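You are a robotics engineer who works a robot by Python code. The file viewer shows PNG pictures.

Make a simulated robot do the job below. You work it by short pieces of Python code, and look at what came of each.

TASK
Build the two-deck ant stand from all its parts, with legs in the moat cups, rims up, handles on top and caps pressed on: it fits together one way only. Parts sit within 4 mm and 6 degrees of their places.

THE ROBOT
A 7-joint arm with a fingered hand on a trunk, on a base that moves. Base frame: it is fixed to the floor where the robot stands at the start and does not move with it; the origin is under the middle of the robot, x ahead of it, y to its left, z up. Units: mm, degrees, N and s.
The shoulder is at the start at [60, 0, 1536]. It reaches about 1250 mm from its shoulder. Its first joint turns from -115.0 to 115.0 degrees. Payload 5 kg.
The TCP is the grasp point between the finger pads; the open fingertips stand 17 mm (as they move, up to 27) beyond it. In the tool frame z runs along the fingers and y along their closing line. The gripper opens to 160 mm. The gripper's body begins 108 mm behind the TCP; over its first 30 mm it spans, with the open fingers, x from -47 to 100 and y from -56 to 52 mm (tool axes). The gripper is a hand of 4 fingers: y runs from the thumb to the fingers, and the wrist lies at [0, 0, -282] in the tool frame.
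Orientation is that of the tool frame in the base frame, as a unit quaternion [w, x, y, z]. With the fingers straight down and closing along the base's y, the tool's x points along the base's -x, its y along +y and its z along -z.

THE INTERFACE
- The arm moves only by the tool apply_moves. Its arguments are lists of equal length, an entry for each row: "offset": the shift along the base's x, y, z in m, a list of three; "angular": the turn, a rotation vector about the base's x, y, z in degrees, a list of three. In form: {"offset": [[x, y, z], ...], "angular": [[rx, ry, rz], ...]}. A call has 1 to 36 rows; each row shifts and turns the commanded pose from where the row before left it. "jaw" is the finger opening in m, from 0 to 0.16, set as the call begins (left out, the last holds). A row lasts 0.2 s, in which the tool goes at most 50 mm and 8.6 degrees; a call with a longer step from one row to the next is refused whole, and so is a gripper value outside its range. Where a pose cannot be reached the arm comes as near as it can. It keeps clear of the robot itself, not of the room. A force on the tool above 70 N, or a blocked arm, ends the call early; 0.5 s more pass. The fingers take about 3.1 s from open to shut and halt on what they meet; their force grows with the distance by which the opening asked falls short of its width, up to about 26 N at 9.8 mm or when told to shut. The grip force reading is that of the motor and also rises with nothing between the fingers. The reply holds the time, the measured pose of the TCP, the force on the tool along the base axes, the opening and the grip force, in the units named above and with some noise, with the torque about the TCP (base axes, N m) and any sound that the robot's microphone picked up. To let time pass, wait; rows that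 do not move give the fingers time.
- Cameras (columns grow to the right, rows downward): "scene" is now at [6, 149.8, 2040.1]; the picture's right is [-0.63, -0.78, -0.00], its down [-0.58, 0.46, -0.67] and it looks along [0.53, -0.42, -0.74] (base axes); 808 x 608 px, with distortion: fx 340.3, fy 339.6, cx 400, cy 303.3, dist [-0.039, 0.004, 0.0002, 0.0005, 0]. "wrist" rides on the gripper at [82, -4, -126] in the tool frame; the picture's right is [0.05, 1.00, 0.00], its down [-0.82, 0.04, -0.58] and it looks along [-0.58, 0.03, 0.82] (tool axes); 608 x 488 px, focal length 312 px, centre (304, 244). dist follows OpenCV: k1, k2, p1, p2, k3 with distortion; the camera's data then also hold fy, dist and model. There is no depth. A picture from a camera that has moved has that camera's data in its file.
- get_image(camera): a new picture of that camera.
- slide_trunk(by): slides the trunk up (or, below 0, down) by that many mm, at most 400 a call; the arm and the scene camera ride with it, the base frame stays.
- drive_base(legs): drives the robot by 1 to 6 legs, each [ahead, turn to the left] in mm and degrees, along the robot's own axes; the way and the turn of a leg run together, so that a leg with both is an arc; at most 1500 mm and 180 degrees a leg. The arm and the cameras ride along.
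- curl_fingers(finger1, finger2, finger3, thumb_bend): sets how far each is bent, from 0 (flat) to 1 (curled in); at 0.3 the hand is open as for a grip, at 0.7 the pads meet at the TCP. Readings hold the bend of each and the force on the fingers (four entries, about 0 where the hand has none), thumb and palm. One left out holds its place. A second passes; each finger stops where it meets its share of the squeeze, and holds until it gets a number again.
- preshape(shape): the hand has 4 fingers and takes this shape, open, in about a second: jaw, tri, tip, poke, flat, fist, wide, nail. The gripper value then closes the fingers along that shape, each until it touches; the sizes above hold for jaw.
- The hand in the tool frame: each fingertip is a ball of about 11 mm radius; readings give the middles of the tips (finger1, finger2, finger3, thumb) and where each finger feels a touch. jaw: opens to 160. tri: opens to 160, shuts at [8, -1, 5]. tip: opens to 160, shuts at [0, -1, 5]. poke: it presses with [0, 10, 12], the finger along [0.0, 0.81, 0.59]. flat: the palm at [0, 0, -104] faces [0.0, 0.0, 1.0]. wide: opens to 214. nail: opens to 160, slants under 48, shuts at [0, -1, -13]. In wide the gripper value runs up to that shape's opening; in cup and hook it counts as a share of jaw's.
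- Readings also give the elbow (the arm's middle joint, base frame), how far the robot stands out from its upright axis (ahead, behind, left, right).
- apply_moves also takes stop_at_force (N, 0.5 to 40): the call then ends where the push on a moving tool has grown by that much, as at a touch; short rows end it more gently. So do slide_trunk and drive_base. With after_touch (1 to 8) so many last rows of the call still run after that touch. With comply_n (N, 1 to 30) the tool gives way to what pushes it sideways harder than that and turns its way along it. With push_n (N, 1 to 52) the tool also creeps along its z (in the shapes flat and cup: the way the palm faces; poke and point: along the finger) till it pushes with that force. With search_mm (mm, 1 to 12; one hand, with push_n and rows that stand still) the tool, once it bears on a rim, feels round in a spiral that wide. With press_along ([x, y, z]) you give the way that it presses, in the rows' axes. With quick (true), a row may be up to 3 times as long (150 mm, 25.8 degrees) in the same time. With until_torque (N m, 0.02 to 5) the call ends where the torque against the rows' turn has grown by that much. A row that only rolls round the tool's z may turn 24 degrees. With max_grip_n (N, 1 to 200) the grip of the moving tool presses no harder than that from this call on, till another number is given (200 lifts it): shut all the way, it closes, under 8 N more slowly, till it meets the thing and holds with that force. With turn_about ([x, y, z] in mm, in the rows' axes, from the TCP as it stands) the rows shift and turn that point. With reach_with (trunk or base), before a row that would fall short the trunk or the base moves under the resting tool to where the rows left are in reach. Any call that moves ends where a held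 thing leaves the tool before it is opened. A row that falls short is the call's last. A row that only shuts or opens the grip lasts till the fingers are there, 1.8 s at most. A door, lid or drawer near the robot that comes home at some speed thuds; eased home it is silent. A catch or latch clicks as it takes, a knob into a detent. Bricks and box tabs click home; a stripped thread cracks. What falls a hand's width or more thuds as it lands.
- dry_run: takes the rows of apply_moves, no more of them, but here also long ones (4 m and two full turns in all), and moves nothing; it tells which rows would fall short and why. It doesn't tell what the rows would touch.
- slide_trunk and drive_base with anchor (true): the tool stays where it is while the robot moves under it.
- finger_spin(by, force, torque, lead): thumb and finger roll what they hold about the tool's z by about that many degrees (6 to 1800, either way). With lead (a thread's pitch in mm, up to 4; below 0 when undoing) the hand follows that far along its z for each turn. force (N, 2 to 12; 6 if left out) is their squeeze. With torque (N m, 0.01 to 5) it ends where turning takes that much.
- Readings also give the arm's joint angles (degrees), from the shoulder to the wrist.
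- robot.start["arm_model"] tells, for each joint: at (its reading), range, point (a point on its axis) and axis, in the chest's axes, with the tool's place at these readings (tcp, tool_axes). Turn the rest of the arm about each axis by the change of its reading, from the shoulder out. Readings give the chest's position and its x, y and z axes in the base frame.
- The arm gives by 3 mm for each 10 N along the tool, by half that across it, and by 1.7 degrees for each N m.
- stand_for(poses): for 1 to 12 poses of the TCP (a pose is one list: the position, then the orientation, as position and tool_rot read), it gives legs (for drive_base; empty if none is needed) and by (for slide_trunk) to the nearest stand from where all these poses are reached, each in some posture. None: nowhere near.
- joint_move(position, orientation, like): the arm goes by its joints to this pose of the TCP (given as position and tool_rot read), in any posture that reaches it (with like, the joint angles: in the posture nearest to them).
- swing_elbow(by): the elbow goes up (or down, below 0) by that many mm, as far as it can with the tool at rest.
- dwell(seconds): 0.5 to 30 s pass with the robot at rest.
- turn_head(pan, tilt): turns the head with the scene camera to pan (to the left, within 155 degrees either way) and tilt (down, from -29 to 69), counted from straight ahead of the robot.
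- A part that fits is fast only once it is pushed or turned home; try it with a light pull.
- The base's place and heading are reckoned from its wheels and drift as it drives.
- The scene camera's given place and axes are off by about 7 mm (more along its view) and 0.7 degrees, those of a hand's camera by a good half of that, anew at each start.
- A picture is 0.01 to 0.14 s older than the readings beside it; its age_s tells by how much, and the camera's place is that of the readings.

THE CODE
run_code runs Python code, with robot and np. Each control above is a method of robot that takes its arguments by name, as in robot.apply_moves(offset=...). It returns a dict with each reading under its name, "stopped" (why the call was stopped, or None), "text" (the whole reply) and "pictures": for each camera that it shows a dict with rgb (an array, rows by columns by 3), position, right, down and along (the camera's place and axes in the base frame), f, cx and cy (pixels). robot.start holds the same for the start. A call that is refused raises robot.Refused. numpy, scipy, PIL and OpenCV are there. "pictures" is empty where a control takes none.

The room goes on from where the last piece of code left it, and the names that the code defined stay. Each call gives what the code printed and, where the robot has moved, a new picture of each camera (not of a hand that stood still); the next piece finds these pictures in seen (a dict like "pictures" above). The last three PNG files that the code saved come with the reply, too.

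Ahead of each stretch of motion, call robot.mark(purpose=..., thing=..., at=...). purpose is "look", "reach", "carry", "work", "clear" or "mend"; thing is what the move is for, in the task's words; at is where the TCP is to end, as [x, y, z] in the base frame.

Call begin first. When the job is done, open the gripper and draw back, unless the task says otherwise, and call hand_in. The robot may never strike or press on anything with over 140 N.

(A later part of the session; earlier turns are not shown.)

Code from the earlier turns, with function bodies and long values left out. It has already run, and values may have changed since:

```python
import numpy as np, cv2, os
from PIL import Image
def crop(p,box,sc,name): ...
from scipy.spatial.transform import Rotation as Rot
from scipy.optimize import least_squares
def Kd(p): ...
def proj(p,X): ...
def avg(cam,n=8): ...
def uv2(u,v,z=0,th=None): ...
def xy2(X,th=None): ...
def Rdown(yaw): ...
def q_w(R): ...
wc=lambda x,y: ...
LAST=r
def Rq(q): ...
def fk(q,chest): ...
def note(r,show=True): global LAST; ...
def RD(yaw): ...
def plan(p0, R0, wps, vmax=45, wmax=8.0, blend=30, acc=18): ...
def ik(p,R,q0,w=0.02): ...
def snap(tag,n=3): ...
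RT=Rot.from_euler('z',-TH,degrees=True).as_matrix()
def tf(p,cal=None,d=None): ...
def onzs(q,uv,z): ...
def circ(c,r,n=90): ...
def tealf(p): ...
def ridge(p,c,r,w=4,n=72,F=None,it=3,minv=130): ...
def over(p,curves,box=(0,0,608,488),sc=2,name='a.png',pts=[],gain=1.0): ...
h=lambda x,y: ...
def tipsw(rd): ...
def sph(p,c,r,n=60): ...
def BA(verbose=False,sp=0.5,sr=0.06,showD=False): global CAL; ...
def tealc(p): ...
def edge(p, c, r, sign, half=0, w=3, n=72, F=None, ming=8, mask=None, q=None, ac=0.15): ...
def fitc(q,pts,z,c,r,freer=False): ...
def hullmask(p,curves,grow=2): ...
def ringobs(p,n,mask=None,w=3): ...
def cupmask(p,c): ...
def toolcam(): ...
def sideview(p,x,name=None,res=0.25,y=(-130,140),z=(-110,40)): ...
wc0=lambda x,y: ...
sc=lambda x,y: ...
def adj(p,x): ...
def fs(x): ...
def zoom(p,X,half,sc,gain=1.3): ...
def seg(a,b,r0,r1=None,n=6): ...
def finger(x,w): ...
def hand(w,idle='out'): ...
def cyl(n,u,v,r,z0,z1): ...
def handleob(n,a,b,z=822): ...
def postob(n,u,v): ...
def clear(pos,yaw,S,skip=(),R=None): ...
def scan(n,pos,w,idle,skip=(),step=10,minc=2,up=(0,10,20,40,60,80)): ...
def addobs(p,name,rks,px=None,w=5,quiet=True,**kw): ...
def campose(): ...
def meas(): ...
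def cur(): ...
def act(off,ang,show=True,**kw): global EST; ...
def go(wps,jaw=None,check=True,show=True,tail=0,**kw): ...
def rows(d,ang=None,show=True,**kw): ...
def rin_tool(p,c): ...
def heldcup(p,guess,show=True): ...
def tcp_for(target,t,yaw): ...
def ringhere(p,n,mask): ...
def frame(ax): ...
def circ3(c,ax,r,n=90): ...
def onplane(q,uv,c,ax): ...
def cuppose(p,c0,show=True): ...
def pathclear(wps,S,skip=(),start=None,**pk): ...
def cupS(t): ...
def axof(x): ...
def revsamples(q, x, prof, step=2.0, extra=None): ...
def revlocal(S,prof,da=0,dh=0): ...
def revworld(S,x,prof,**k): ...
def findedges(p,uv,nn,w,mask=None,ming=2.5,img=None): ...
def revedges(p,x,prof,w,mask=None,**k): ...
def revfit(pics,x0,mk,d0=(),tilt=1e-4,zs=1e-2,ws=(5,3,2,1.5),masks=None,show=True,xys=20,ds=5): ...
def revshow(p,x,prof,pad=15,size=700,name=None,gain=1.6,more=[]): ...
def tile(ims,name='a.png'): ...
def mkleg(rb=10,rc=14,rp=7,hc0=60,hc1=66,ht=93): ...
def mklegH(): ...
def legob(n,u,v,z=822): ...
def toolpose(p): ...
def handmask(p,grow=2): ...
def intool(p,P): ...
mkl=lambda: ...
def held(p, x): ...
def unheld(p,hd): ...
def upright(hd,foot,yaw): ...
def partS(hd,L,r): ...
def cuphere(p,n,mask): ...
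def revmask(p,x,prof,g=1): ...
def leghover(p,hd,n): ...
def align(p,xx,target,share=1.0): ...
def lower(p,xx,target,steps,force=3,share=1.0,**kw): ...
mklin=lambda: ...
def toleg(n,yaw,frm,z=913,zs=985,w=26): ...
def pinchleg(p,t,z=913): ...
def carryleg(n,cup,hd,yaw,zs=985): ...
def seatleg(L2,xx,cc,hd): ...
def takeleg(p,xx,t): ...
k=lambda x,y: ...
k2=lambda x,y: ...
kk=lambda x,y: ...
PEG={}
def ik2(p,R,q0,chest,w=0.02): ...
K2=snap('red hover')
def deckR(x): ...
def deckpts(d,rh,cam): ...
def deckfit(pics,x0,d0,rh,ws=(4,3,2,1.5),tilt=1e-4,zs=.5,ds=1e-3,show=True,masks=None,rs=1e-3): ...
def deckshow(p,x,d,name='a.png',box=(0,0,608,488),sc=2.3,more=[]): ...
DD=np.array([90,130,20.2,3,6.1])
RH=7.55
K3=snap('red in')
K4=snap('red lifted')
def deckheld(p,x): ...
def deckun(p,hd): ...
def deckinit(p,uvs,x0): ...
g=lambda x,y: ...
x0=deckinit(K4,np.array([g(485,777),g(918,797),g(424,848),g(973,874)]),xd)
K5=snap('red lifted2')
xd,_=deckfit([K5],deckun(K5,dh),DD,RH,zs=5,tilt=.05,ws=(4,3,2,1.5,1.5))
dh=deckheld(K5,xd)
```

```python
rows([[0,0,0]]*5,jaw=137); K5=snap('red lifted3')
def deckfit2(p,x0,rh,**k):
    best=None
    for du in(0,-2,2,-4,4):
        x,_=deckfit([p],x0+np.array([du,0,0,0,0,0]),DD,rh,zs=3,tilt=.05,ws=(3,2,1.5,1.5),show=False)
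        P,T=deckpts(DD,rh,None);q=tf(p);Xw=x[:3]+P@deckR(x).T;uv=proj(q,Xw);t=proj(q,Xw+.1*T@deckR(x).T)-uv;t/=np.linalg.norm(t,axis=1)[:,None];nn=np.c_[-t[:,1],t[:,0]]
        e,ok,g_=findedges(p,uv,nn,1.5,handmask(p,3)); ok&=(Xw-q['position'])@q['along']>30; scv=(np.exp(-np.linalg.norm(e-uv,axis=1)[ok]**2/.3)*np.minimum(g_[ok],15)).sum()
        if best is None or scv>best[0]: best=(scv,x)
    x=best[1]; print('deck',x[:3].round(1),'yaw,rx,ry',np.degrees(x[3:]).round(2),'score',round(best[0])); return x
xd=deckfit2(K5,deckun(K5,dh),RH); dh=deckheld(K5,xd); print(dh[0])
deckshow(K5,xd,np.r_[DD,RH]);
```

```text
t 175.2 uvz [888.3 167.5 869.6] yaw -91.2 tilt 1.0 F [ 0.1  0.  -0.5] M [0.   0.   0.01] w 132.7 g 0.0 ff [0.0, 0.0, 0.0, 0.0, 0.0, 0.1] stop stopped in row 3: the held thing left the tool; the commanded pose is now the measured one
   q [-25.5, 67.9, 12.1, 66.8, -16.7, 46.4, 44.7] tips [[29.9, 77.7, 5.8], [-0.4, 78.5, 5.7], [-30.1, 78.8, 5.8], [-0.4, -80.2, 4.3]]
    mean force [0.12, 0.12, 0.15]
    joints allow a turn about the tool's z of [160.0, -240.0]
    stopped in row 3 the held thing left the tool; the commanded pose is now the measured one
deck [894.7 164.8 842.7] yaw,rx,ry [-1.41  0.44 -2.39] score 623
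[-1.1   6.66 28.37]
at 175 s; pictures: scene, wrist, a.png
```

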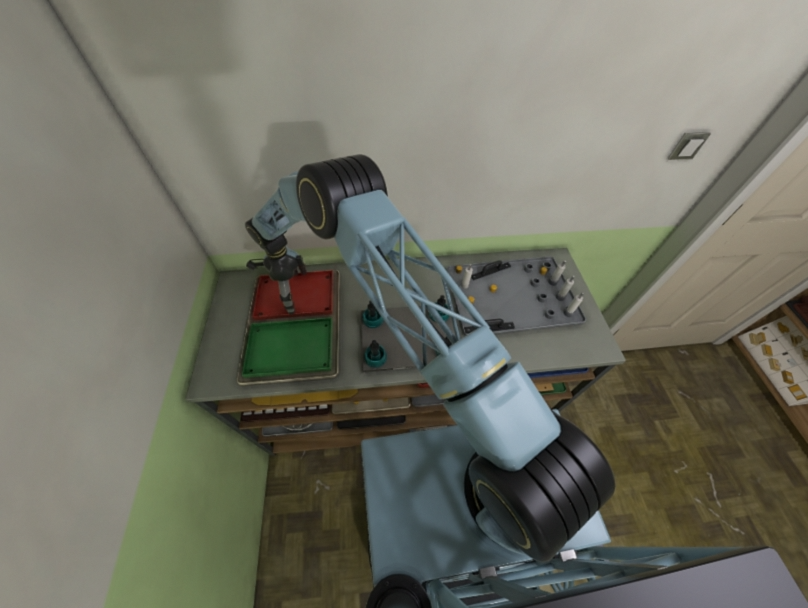

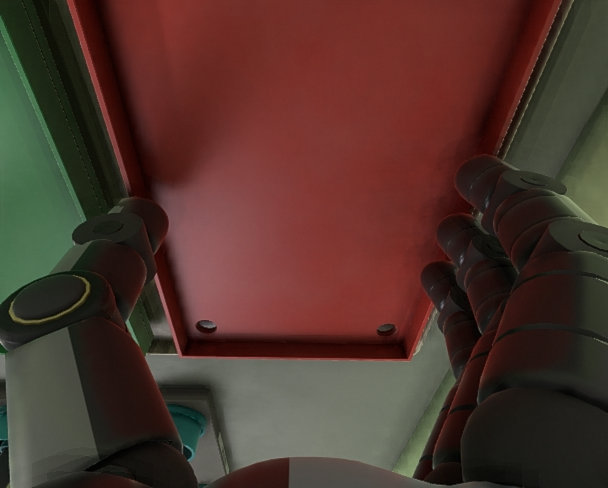

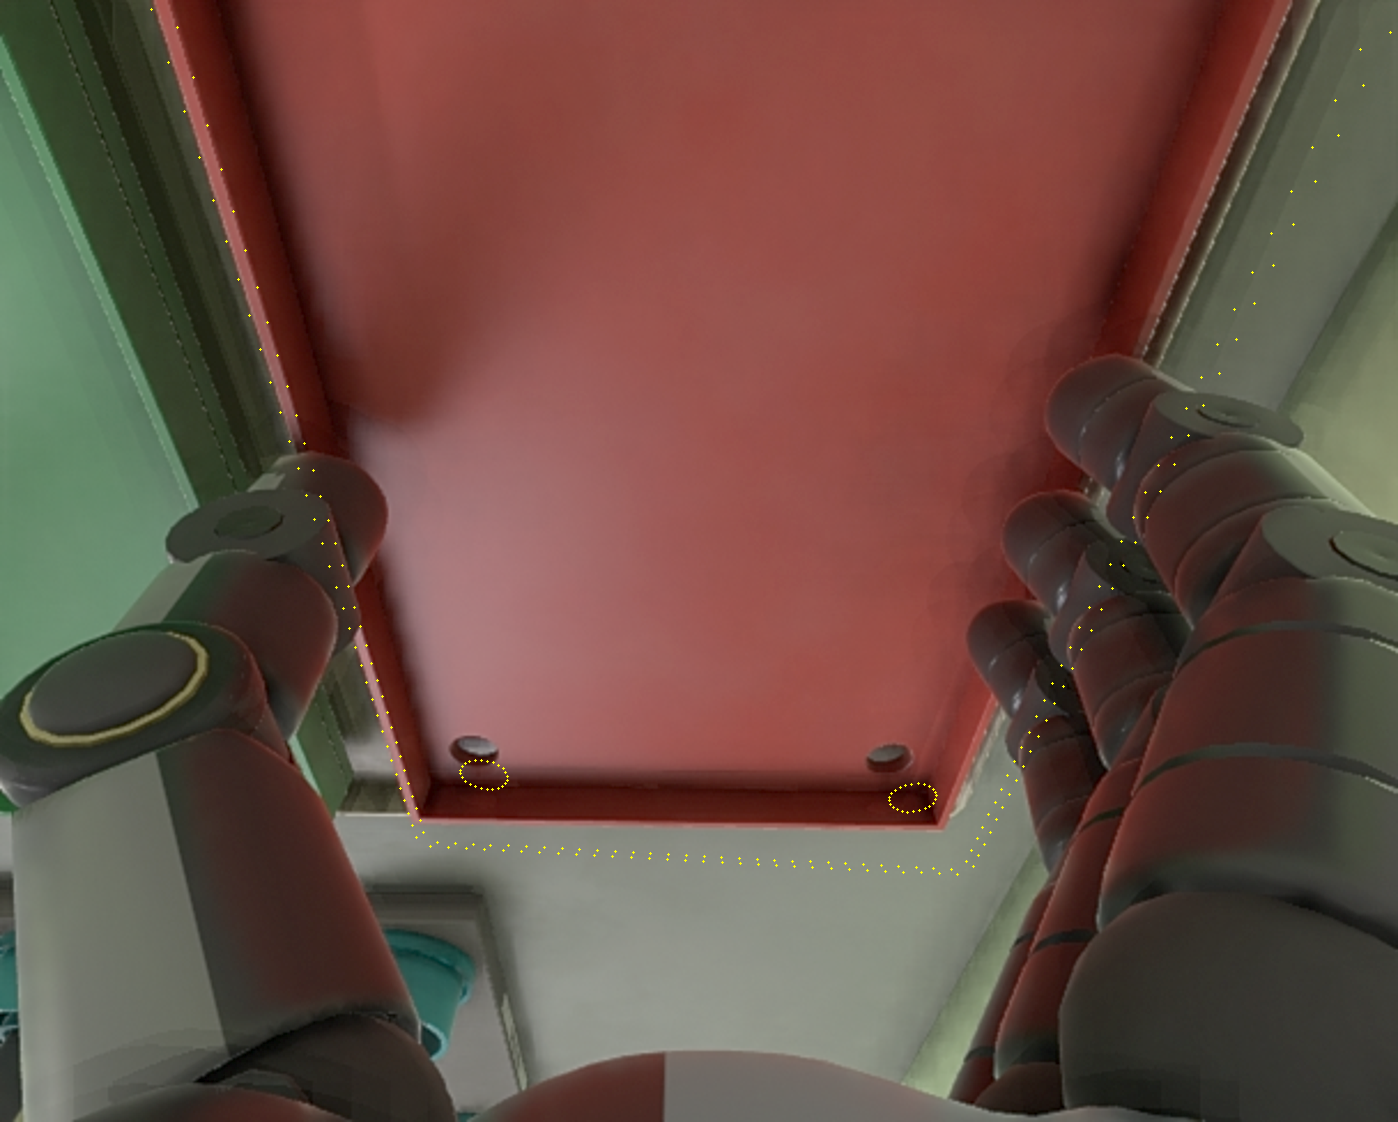

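```python
x0=deckinit(K5,np.array([g(474,748),g(888,757),g(418,824),g(945,829)]),np.r_[892,166,830.5,np.radians(-1.3),0,0])
xd,_=deckfit([K5],x0,DD,RH,zs=2,tilt=.02,ws=(3,2,1.5,1.5)); deckshow(K5,xd,np.r_[DD,RH]); print(intool(K5,xd[:3]))
```

```text
deck [887.3 166.  830.4] yaw,rx,ry [-0.31  0.14 -0.63] dims [ 90.   130.    20.2    3.     6.1    7.55] n [np.int64(193)] med 0.27
[ 0.09 -1.   40.55]
at 175 s; pictures: a.png
```

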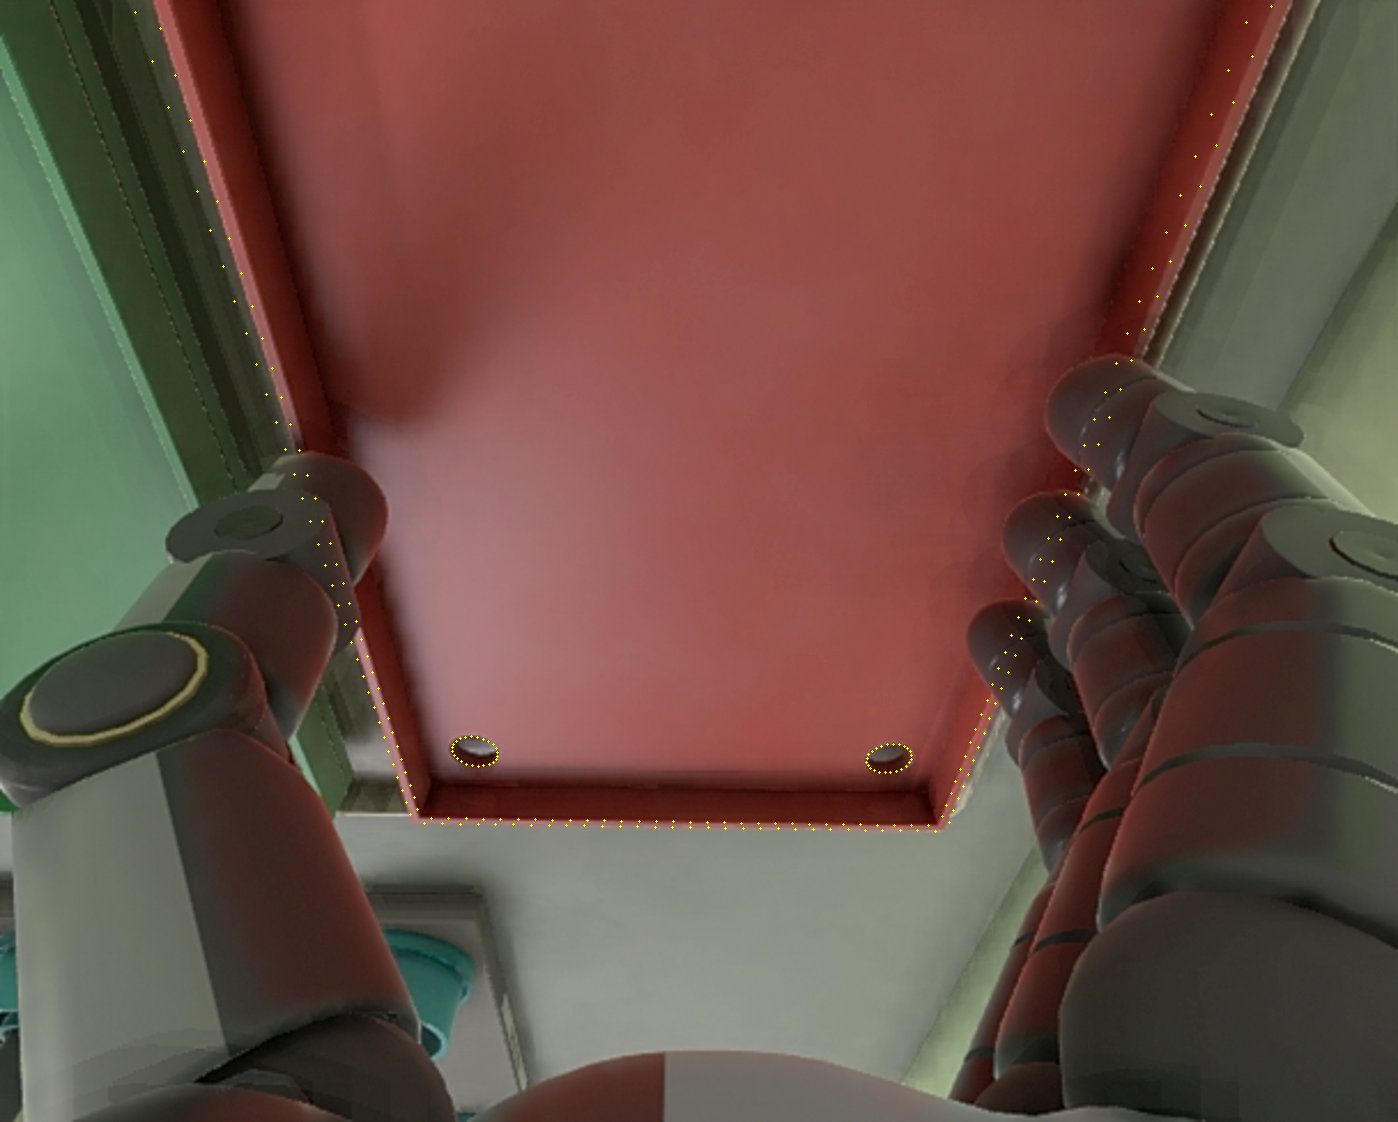

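```python
def chroma(p,col):
    f=p['rgb'].astype(float); f=cv2.GaussianBlur(f,(0,0),0.5); o=[1,2] if col==0 else [0,2]
    c=(f[...,col]-f[...,o].mean(-1))/(f.mean(-1)+12); return np.clip(c*(330 if col==0 else 450),0,150)
def deckfit3(p,x0,rh,col,tilt=.05,zs=3,show=True,mask=None,holes=True):
    q=tf(p); m=handmask(p,3) if mask is None else mask; P,T=deckpts(DD,rh,None); kind=np.r_[np.zeros(140),np.ones(140),2*np.ones(96)]
    C=np.repeat(chroma(p,col)[...,None],3,2); x=np.array(x0,float); xp=x.copy()
    for w,use in[(12,'c'),(7,'c'),(4,'c'),(2.5,'ch'),(1.5,'all'),(1.2,'all')]:
        R=deckR(x); Xw=x[:3]+P@R.T; uv=proj(q,Xw); t=proj(q,Xw+.1*T@R.T)-uv; t/=np.linalg.norm(t,axis=1)[:,None]; nn=np.c_[-t[:,1],t[:,0]]
        e,ok,g_=findedges(p,uv,nn,min(w,2.5),m)
        if use!='all':
            e2,ok2,g2=findedges(p,uv,nn,w,m,img=C,ming=8); k0=kind==0; e[k0]=e2[k0]; g_[k0]=g2[k0]; ok=np.where(k0,ok2,ok&(kind==2)&(use=='ch'))
        if not holes: ok&=kind<2
        ok&=(Xw-q['position'])@q['along']>30; gw=np.clip(g_/12,.35,1)
        def f(y): return np.r_[((proj(q,y[:3]+P[ok]@deckR(y).T)-e[ok])*nn[ok]).sum(1)*gw[ok],(y[:2]-xp[:2])/20,(y[2]-xp[2])/zs,(y[4:6]-xp[4:6])/tilt]
        o=least_squares(f,x,loss='cauchy',f_scale=w/4,x_scale='jac'); x=o.x
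    if show: print('deck',x[:3].round(1),'yaw,rx,ry',np.degrees(x[3:]).round(2),'n',ok.sum(),'med',np.median(np.abs(o.fun)).round(2))
    return x
xd=deckfit3(K5,x0,RH,0); deckshow(K5,xd,np.r_[DD,RH]); print(intool(K5,xd[:3]))
deckfit3(K3,x0,RH,0);deckfit3(K2,x0,RH,0);
```

```text
deck [890.3 166.2 832.2] yaw,rx,ry [-1.71  0.99  0.37] n 200 med 0.17
[ 0.34  2.05 38.79]
deck [887.3 165.7 830.2] yaw,rx,ry [-1.35  0.11  0.08] n 194 med 0.17
deck [888.3 166.2 835.1] yaw,rx,ry [-1.3   0.07 -0.15] n 239 med 0.14
at 175 s; pictures: a.png
```

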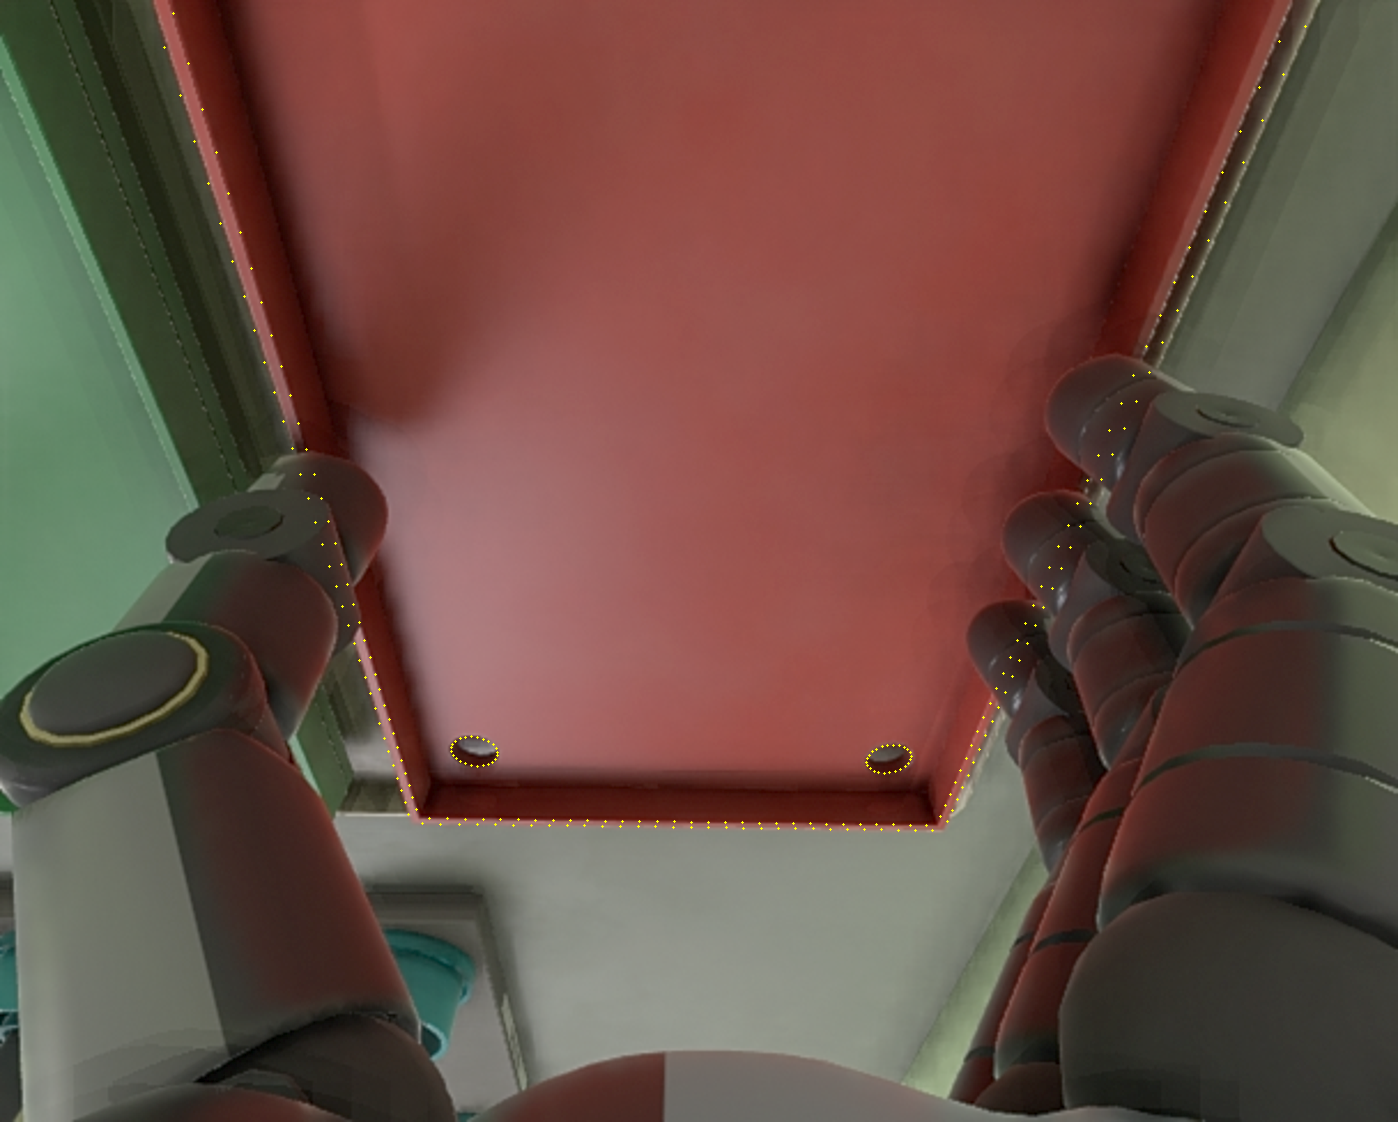

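```python
def chroma(p,col):
    f=p['rgb'].astype(float)
    c=(f[...,0]-f[...,1]) if col==0 else (f[...,1]-f[...,0])
    return np.clip(c-(8 if col==0 else 6),0,30 if col==0 else 22)*(5 if col==0 else 7)
Image.fromarray(np.hstack([chroma(K5,0),chroma(K2,0),chroma(K2,1)]).astype(np.uint8)).save('b.png')
xd=deckfit3(K5,x0,RH,0); deckshow(K5,xd,np.r_[DD,RH]); print(intool(K5,xd[:3]))
deckfit3(K3,x0,RH,0);deckfit3(K2,x0,RH,0);
```

```text
deck [889.3 166.3 830.7] yaw,rx,ry [-1.24  0.17  0.04] n 200 med 0.14
[ 0.39  0.98 40.35]
deck [887.4 165.8 830.2] yaw,rx,ry [-1.37  0.09  0.1 ] n 194 med 0.17
deck [886.9 165.9 830.7] yaw,rx,ry [-1.3  0.1  0.1] n 250 med 0.08
at 175 s; pictures: b.png, a.png
```

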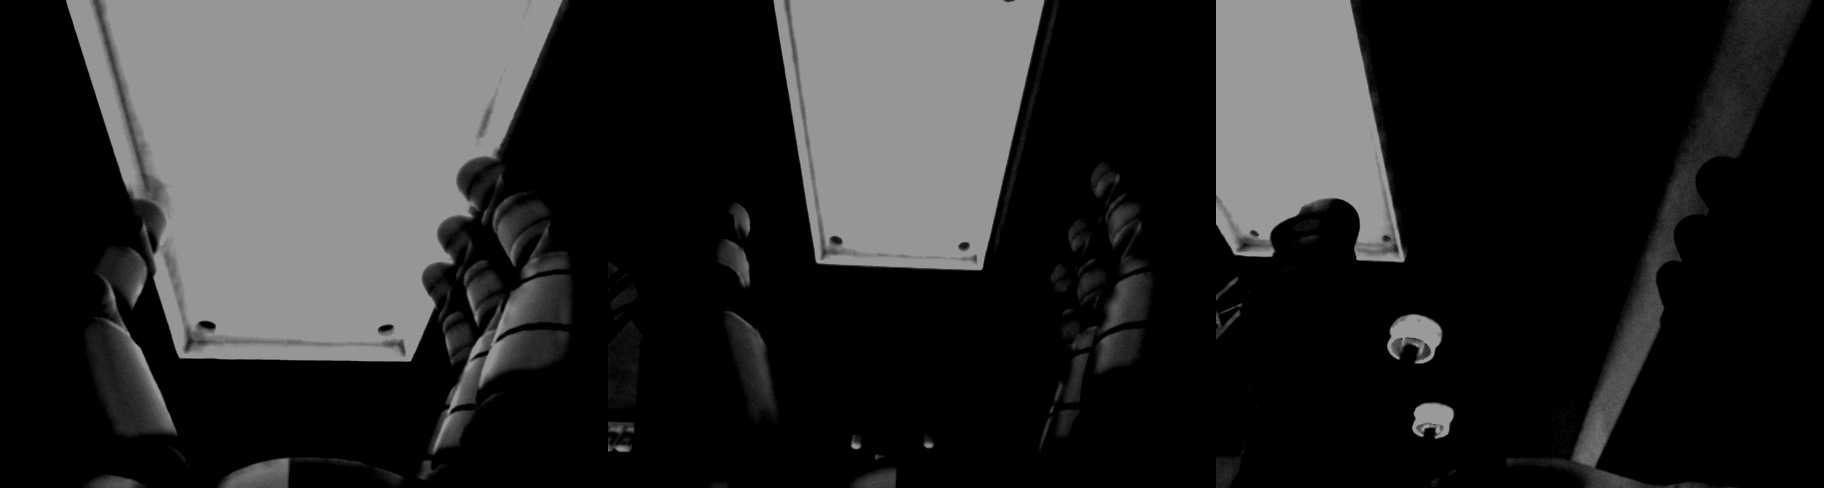

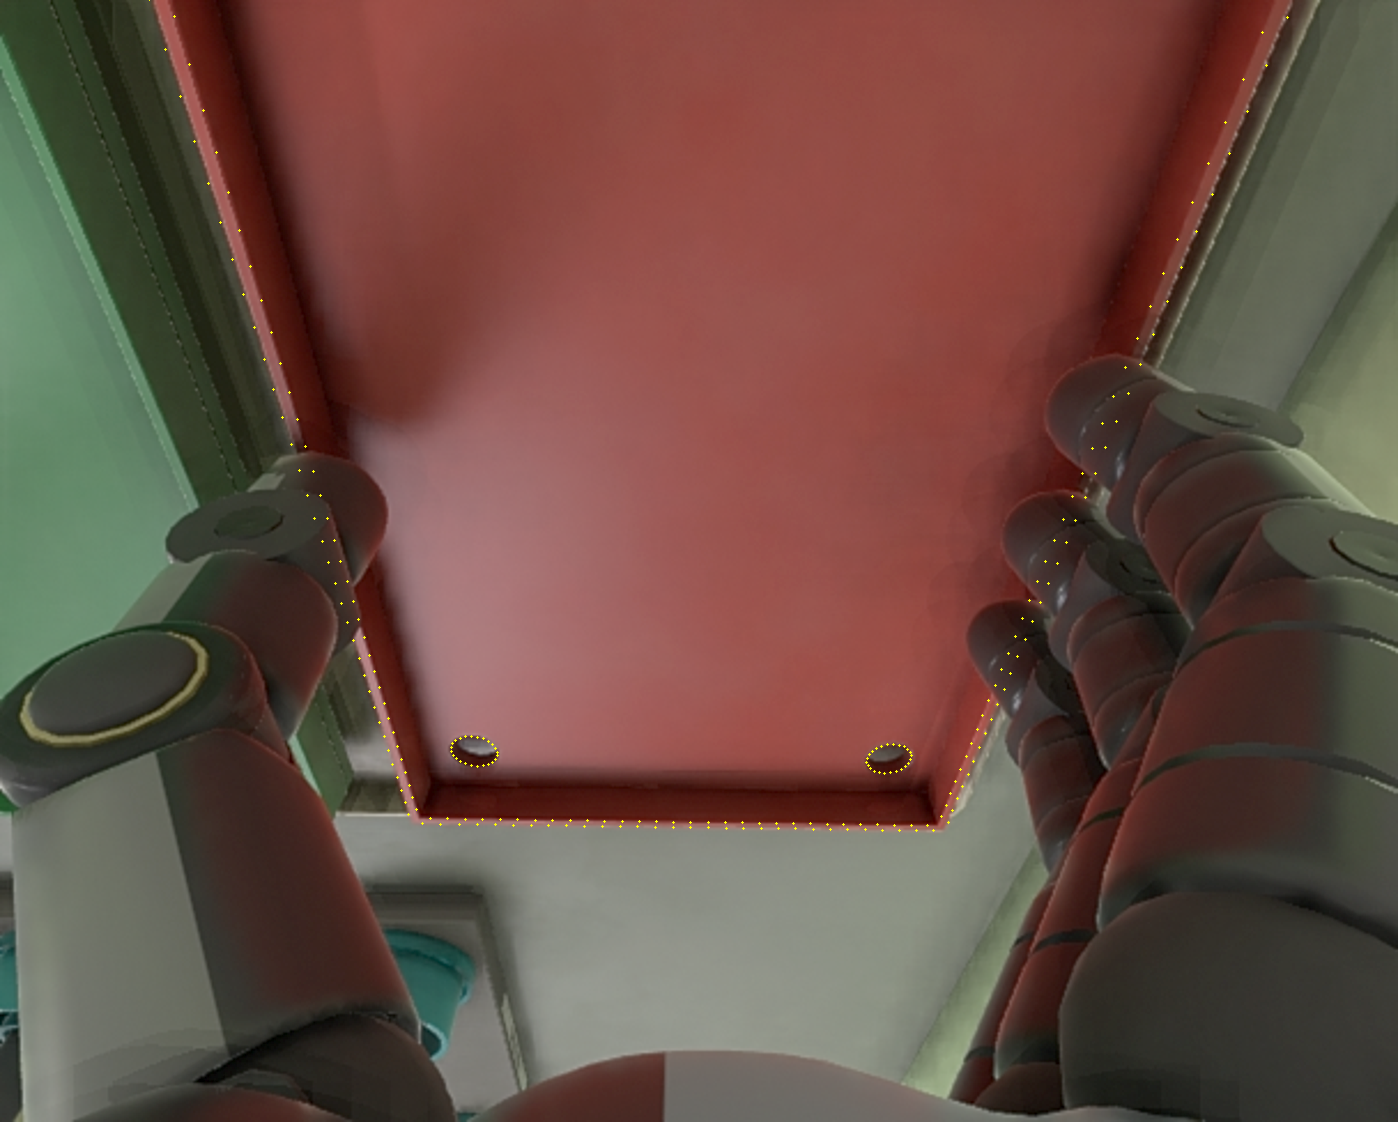

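```python
robot.mark(purpose='mend',thing='the red lower deck',at=uv2(888.5,166.3,856).tolist())
rows([[0.3,0,0],[0,0,-2],[0,0,-4],[0,0,-3]]+[[0,0,-1.5]]*6,jaw=116,stop_at_force=3)
rows([[0,0,0]]*10,jaw=141)
```

```text
t 178.6 uvz [889.4 166.9 856.1] yaw -91.1 tilt 0.8 F [ 0.8 -0.4  1. ] M [-0.02  0.1  -0.04] w 115.7 g 0.1 ff [0.0, 0.0, 0.1, 0.0, 1.2, 0.1] stop stopped in row 10: the force on the tool changed by as much as was asked; the commanded pose now lies on the row's line, as far along as the tool got
   q [-25.6, 69.2, 12.0, 66.0, -16.7, 46.0, 44.6] tips [[29.7, 69.5, 5.4], [0.2, 68.0, 7.4], [-29.6, 69.0, 5.5], [0.3, -70.7, 3.7]]
    touch [None, None, None, [6.4, -79.0, 17.0]]
    joints allow a turn about the tool's z of [160.0, -240.0]
    stopped in row 10 the force on the tool changed by as much as was asked; the commanded pose now lies on the row's line, as far along as the tool got
t 184.4 uvz [887.3 167.6 857.2] yaw -91.1 tilt 0.3 F [-1.   0.4  3.6] M [ 0.    0.51 -0.01] w 137.2 g 0.1 ff [12.8, 14.2, 13.2, 0.0, 39.9, 0.1] stop None
   q [-25.4, 69.4, 12.3, 65.5, -16.4, 47.0, 44.2] tips [[30.0, 79.6, 6.5], [0.4, 80.6, 7.1], [-29.4, 79.8, 7.1], [-0.3, -71.9, 5.7]]
    mean force [-1.32, 0.44, 3.2]
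    touch [[29.8, 90.0, 3.7], [0.2, 89.9, 4.5], [-30.6, 89.5, 4.1], [0.3, -84.1, 4.8]]
    joints allow a turn about the tool's z of [160.0, -240.0]
   meas-cmd [-1.2  1.1  1.3] [0.06 0.65 0.03]
at 184 s; pictures: scene, wrist
```

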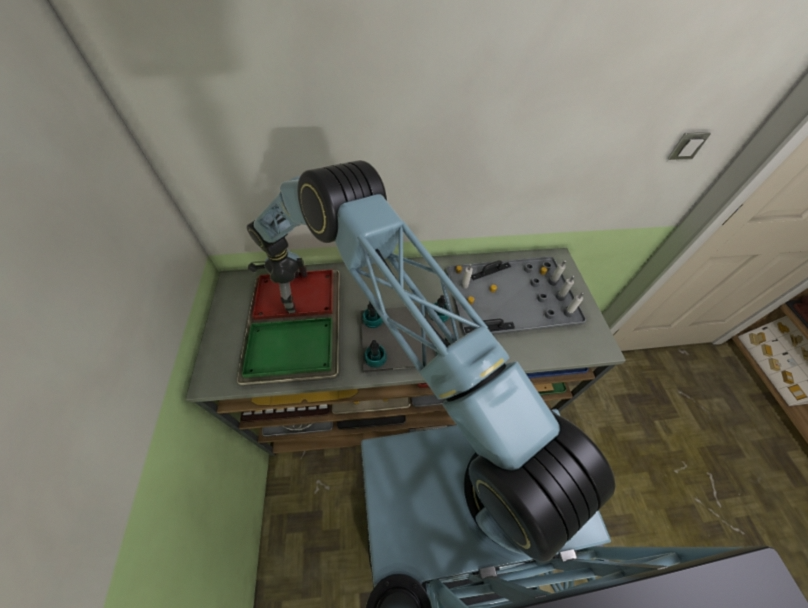

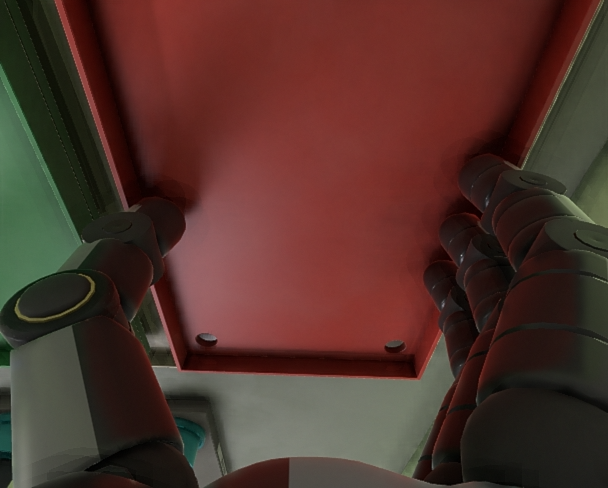

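```python
robot.mark(purpose='carry',thing='the red lower deck',at=uv2(682,-205,935).tolist())
rows([[0,0,2],[0,0,4],[0,0,6],[0,0,5],[0,0,3],[0,0,0],[0,0,0]]); K4=snap('red lifted')
dh=(np.array([0.3,4.5,26.5]),deckheld(K3,xd)[1])
xd=deckfit3(K4,deckun(K4,dh),RH,0); dh=deckheld(K4,xd); print(dh[0])
deckshow(K4,xd,np.r_[DD,RH]);
```

```text
t 186.3 uvz [888.5 167.5 875.4] yaw -91.1 tilt 1.1 F [ 0.1  0.1 -3.7] M [-0.02  0.03 -0.01] w 140.8 g 0.0 ff [14.0, 17.7, 12.4, 0.0, 43.9, 0.0] stop None
   q [-25.6, 67.5, 12.0, 66.8, -16.4, 46.8, 44.5] tips [[30.0, 79.6, 6.5], [0.0, 80.1, 6.0], [-30.1, 79.8, 5.1], [0.0, -70.5, 7.2]]
    mean force [-0.33, -0.04, -3.12]
    touch [[30.7, 91.2, 4.3], [-0.1, 90.8, 3.7], [-30.0, 90.9, 4.6], [-0.4, -82.5, 7.1]]
    joints allow a turn about the tool's z of [160.0, -240.0]
   meas-cmd [ 1.1 -0.2 -1.5] [-0.03 -0.49  0.02]
deck [894.3 166.4 847.5] yaw,rx,ry [-1.17  0.11 -1.86] n 201 med 0.16
[ 0.05  4.87 28.01]
at 186 s; pictures: scene, wrist, a.png
```

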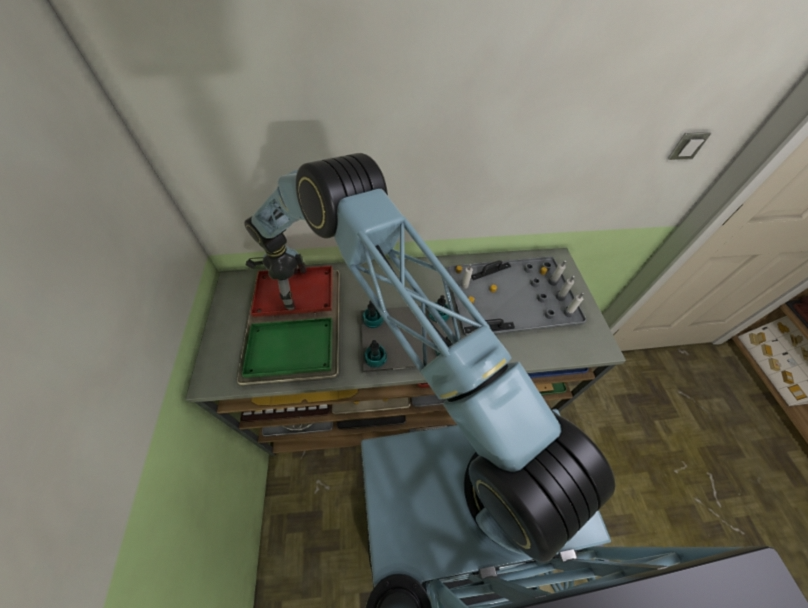

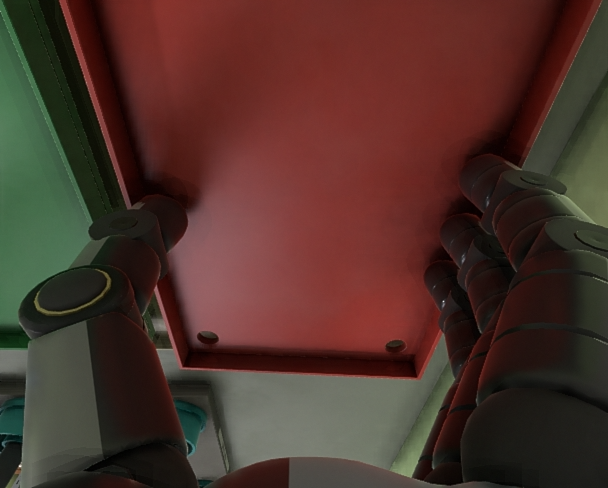

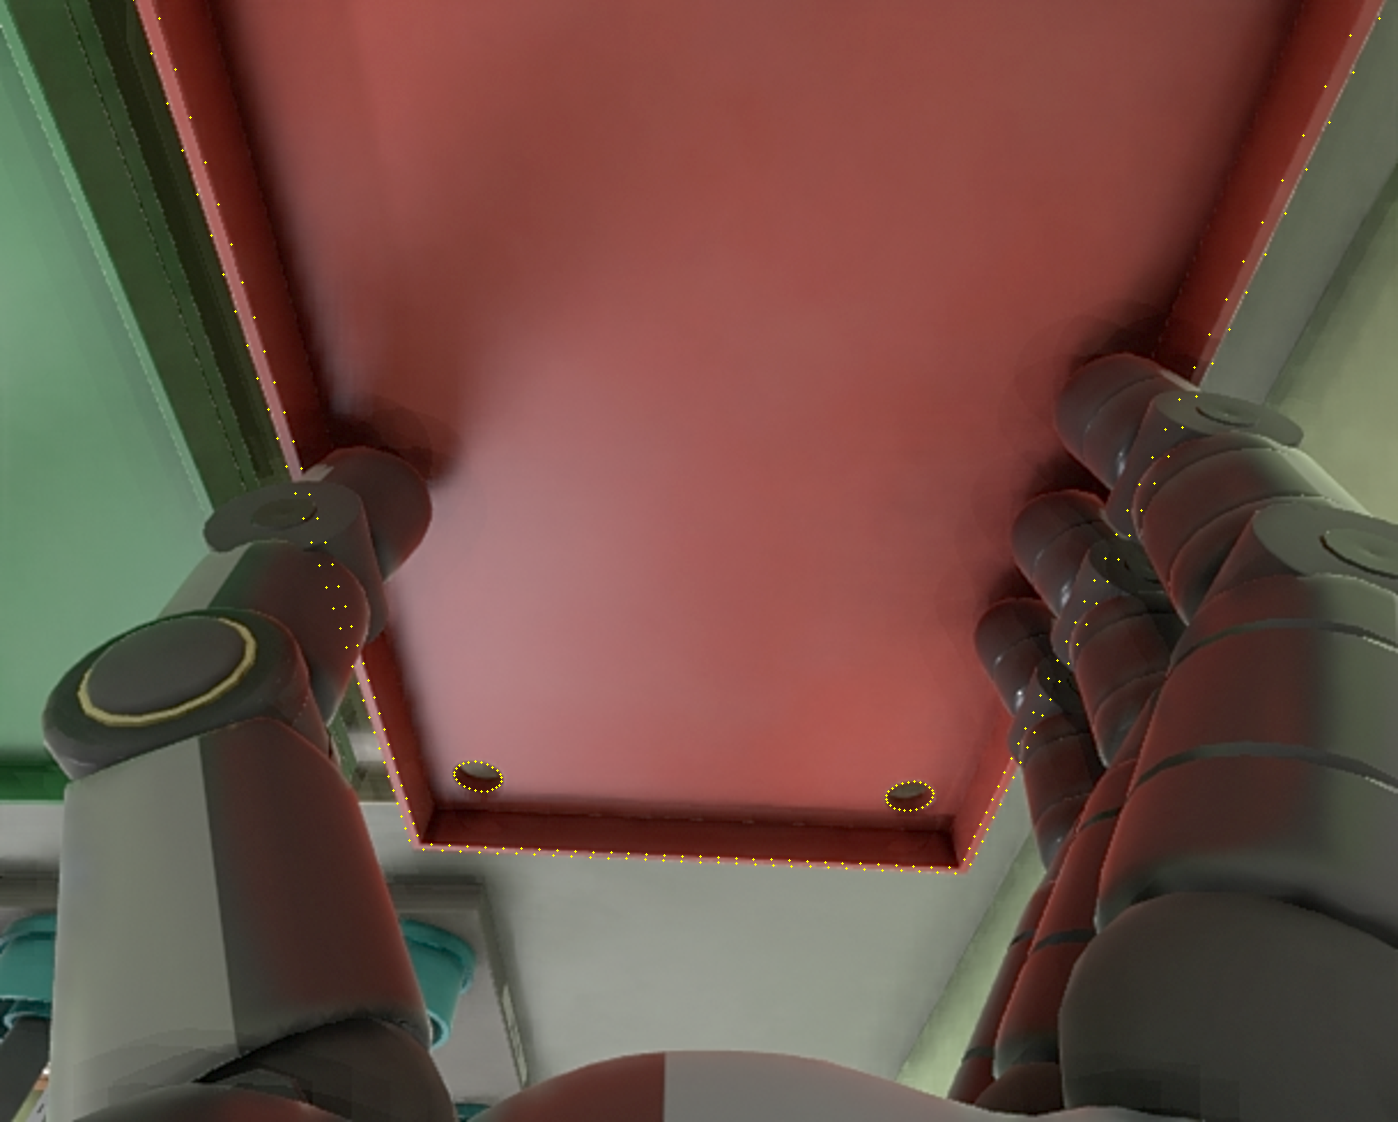

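```python
def rectfit(P):
    L=np.array([(-70,110),(70,110),(-70,-110),(70,-110)],float); Q=np.array([P[n][:2] for n in('FL','BL','FR','BR')]); c=Q.mean(0)
    a=np.arctan2(np.sum(L[:,0]*(Q-c)[:,1]-L[:,1]*(Q-c)[:,0]),np.sum(L*(Q-c))); R=np.array([[np.cos(a),-np.sin(a)],[np.sin(a),np.cos(a)]])
    print('rect',c,np.degrees(a),(Q-c-L@R.T).round(1).tolist()); return c,a
PC,PA=rectfit(PEG)
def decktarget(dh,z,c=None,a=None):
    c=PC if c is None else c; a=PA if a is None else a
    R=Rot.from_euler('z',a).as_matrix()@dh[1].T; return (*(np.array([*c,z])-R@dh[0]),Rot.from_matrix(RT.T@R))
W=decktarget(dh,943); print(W[:3]); p0=xy2(cur()[0])
wps=[(p0[0]-10,p0[1],W[2]+22,W[3]),(W[0],W[1]+15,W[2]+22,W[3]),W]
def deckS(dh): return np.array([(*(dh[0]+dh[1]@np.array([a,b,8])),8) for a in np.linspace(-82,82,17) for b in np.linspace(-122,122,23)])
assert pathclear(wps,deckS(dh),blend=25,vmax=30,acc=8)>4
go(wps,blend=25,vmax=30,acc=8,tail=2); K6=snap('red over')
xd=deckfit3(K6,deckun(K6,dh),RH,0); dh=deckheld(K6,xd); print(dh[0],'target',PC,np.degrees(PA)); print('by reading',xy2(LAST['position'])+RT@Rq(LAST['tool_rot']).as_matrix()@dh[0])
deckshow(K6,xd,np.r_[DD,RH],more=[circ(PEG[n],5,20) for n in('FR','BR')]);
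```

```text
rect [ 686.37 -204.9 ] -1.2488026228614963 [[-0.0, -0.8], [0.6, 0.4], [-0.0, -0.1], [-0.5, 0.4]]
(np.float64(682.0211567747355), np.float64(-204.57743021688), np.float64(971.0914227256577))
rows 22 clearance (9.0, 'legBL', [682.0, -205.0, 971.0])
t 191.3 uvz [ 682.  -206.   969.8] yaw -91.2 tilt 1.0 F [ 0.3  0.  -3.5] M [-0.    0.03  0.04] w 141.5 g 0.0 ff [15.5, 16.1, 11.9, 0.0, 43.1, 0.0] stop None
   q [0.4, 35.2, 10.8, 126.8, -19.3, 20.4, 29.7] tips [[31.0, 80.6, 5.6], [0.3, 81.4, 5.7], [-29.8, 81.7, 6.7], [-0.2, -71.3, 8.6]]
    mean force [-0.53, -0.05, -2.75]
    touch [[30.2, 91.2, 3.6], [-0.1, 91.0, 4.4], [-29.7, 91.0, 4.1], [-0.4, -83.8, 8.0]]
    joints allow a turn about the tool's z of [220.0, -250.0]
   meas-cmd [-0.3 -1.7 -1.6] [-0.04 -0.28  0.03]
deck [ 686.6 -206.9  940.6] yaw,rx,ry [-1.15 -0.08 -0.6 ] n 199 med 0.17
[ 0.11  5.49 28.43] target [ 686.37 -204.9 ] -1.2488026228614963
by reading [ 687.04 -206.28  941.3 ]
at 191 s; pictures: scene, wrist, a.png
```

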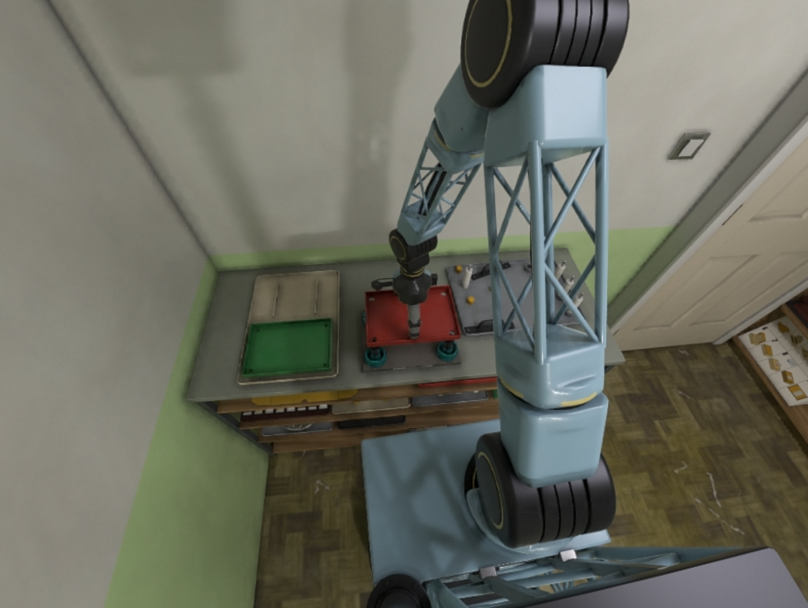

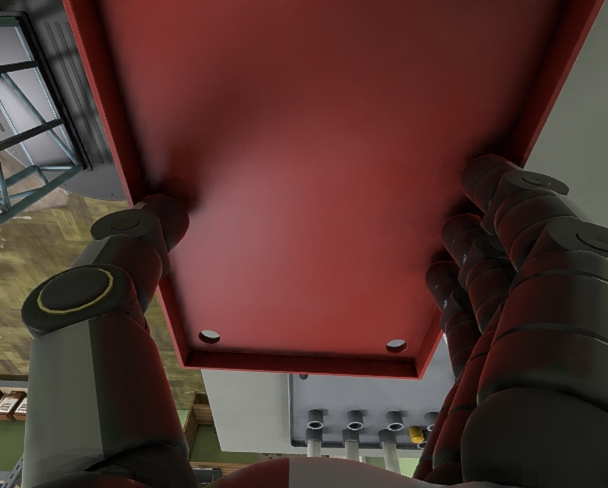

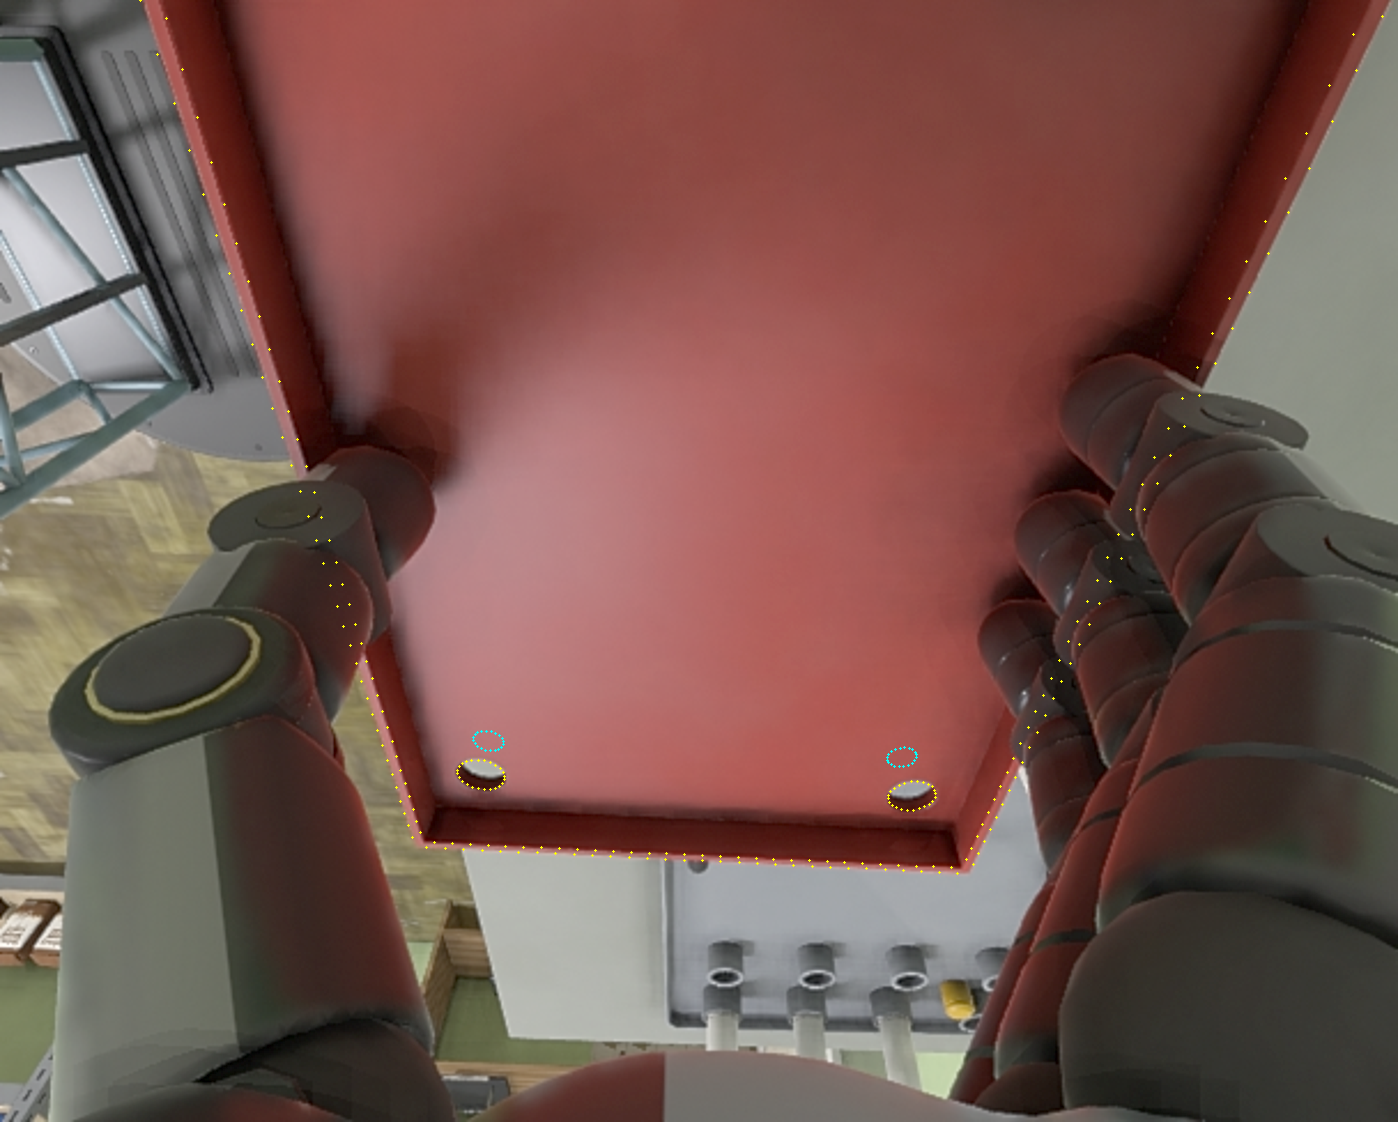

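```python
D_=[[-0.1,1.7,-1],[0,0,-2]]+[[0,0,-2]]*7+[[0,0,-3]]*4+[[0,0,-2]]*5
K_=np.zeros((len(D_),3));K_[0]=[0,0.6,-0.1]
rows(D_,K_,stop_at_force=5); K7=snap('red down')
xd=deckfit3(K7,deckun(K7,dh),RH,0,holes=False); dh=deckheld(K7,xd); print(dh[0])
deckshow(K7,xd,np.r_[DD,RH],more=[circ(PEG[n],5,20) for n in('FR','BR')]);
S4=avg('scene',8); crop(S4,(345,270,485,380),7,'b.png')
```

```text
t 194.8 uvz [ 683.5 -203.8  943.5] yaw -91.2 tilt 1.1 F [ 2.3 -0.6  3.3] M [-0.05 -0.22 -0.07] w 136.7 g 0.0 ff [2.7, 2.7, 2.4, 0.0, 9.7, 0.0] stop stopped in row 15: the force on the tool changed by as much as was asked; the commanded pose now lies on the row's line, as far along as the tool got
   q [-1.1, 38.2, 9.3, 126.0, -19.7, 18.2, 30.4] tips [[29.5, 78.7, 6.3], [0.1, 77.5, 7.3], [-30.1, 78.6, 6.4], [-0.4, -78.6, 5.1]]
    touch [[29.5, 87.3, 12.1], [0.1, 87.1, 13.5], [-29.5, 87.1, 11.9], [7.8, -87.2, 14.9]]
    joints allow a turn about the tool's z of [220.0, -250.0]
    stopped in row 15 the force on the tool changed by as much as was asked; the commanded pose now lies on the row's line, as far along as the tool got
deck [ 684.7 -205.3  907.8] yaw,rx,ry [-1.48  0.21  0.11] n 153 med 0.12
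[ 0.32  1.14 35.66]
at 195 s; pictures: scene, wrist, a.png, b.png
```

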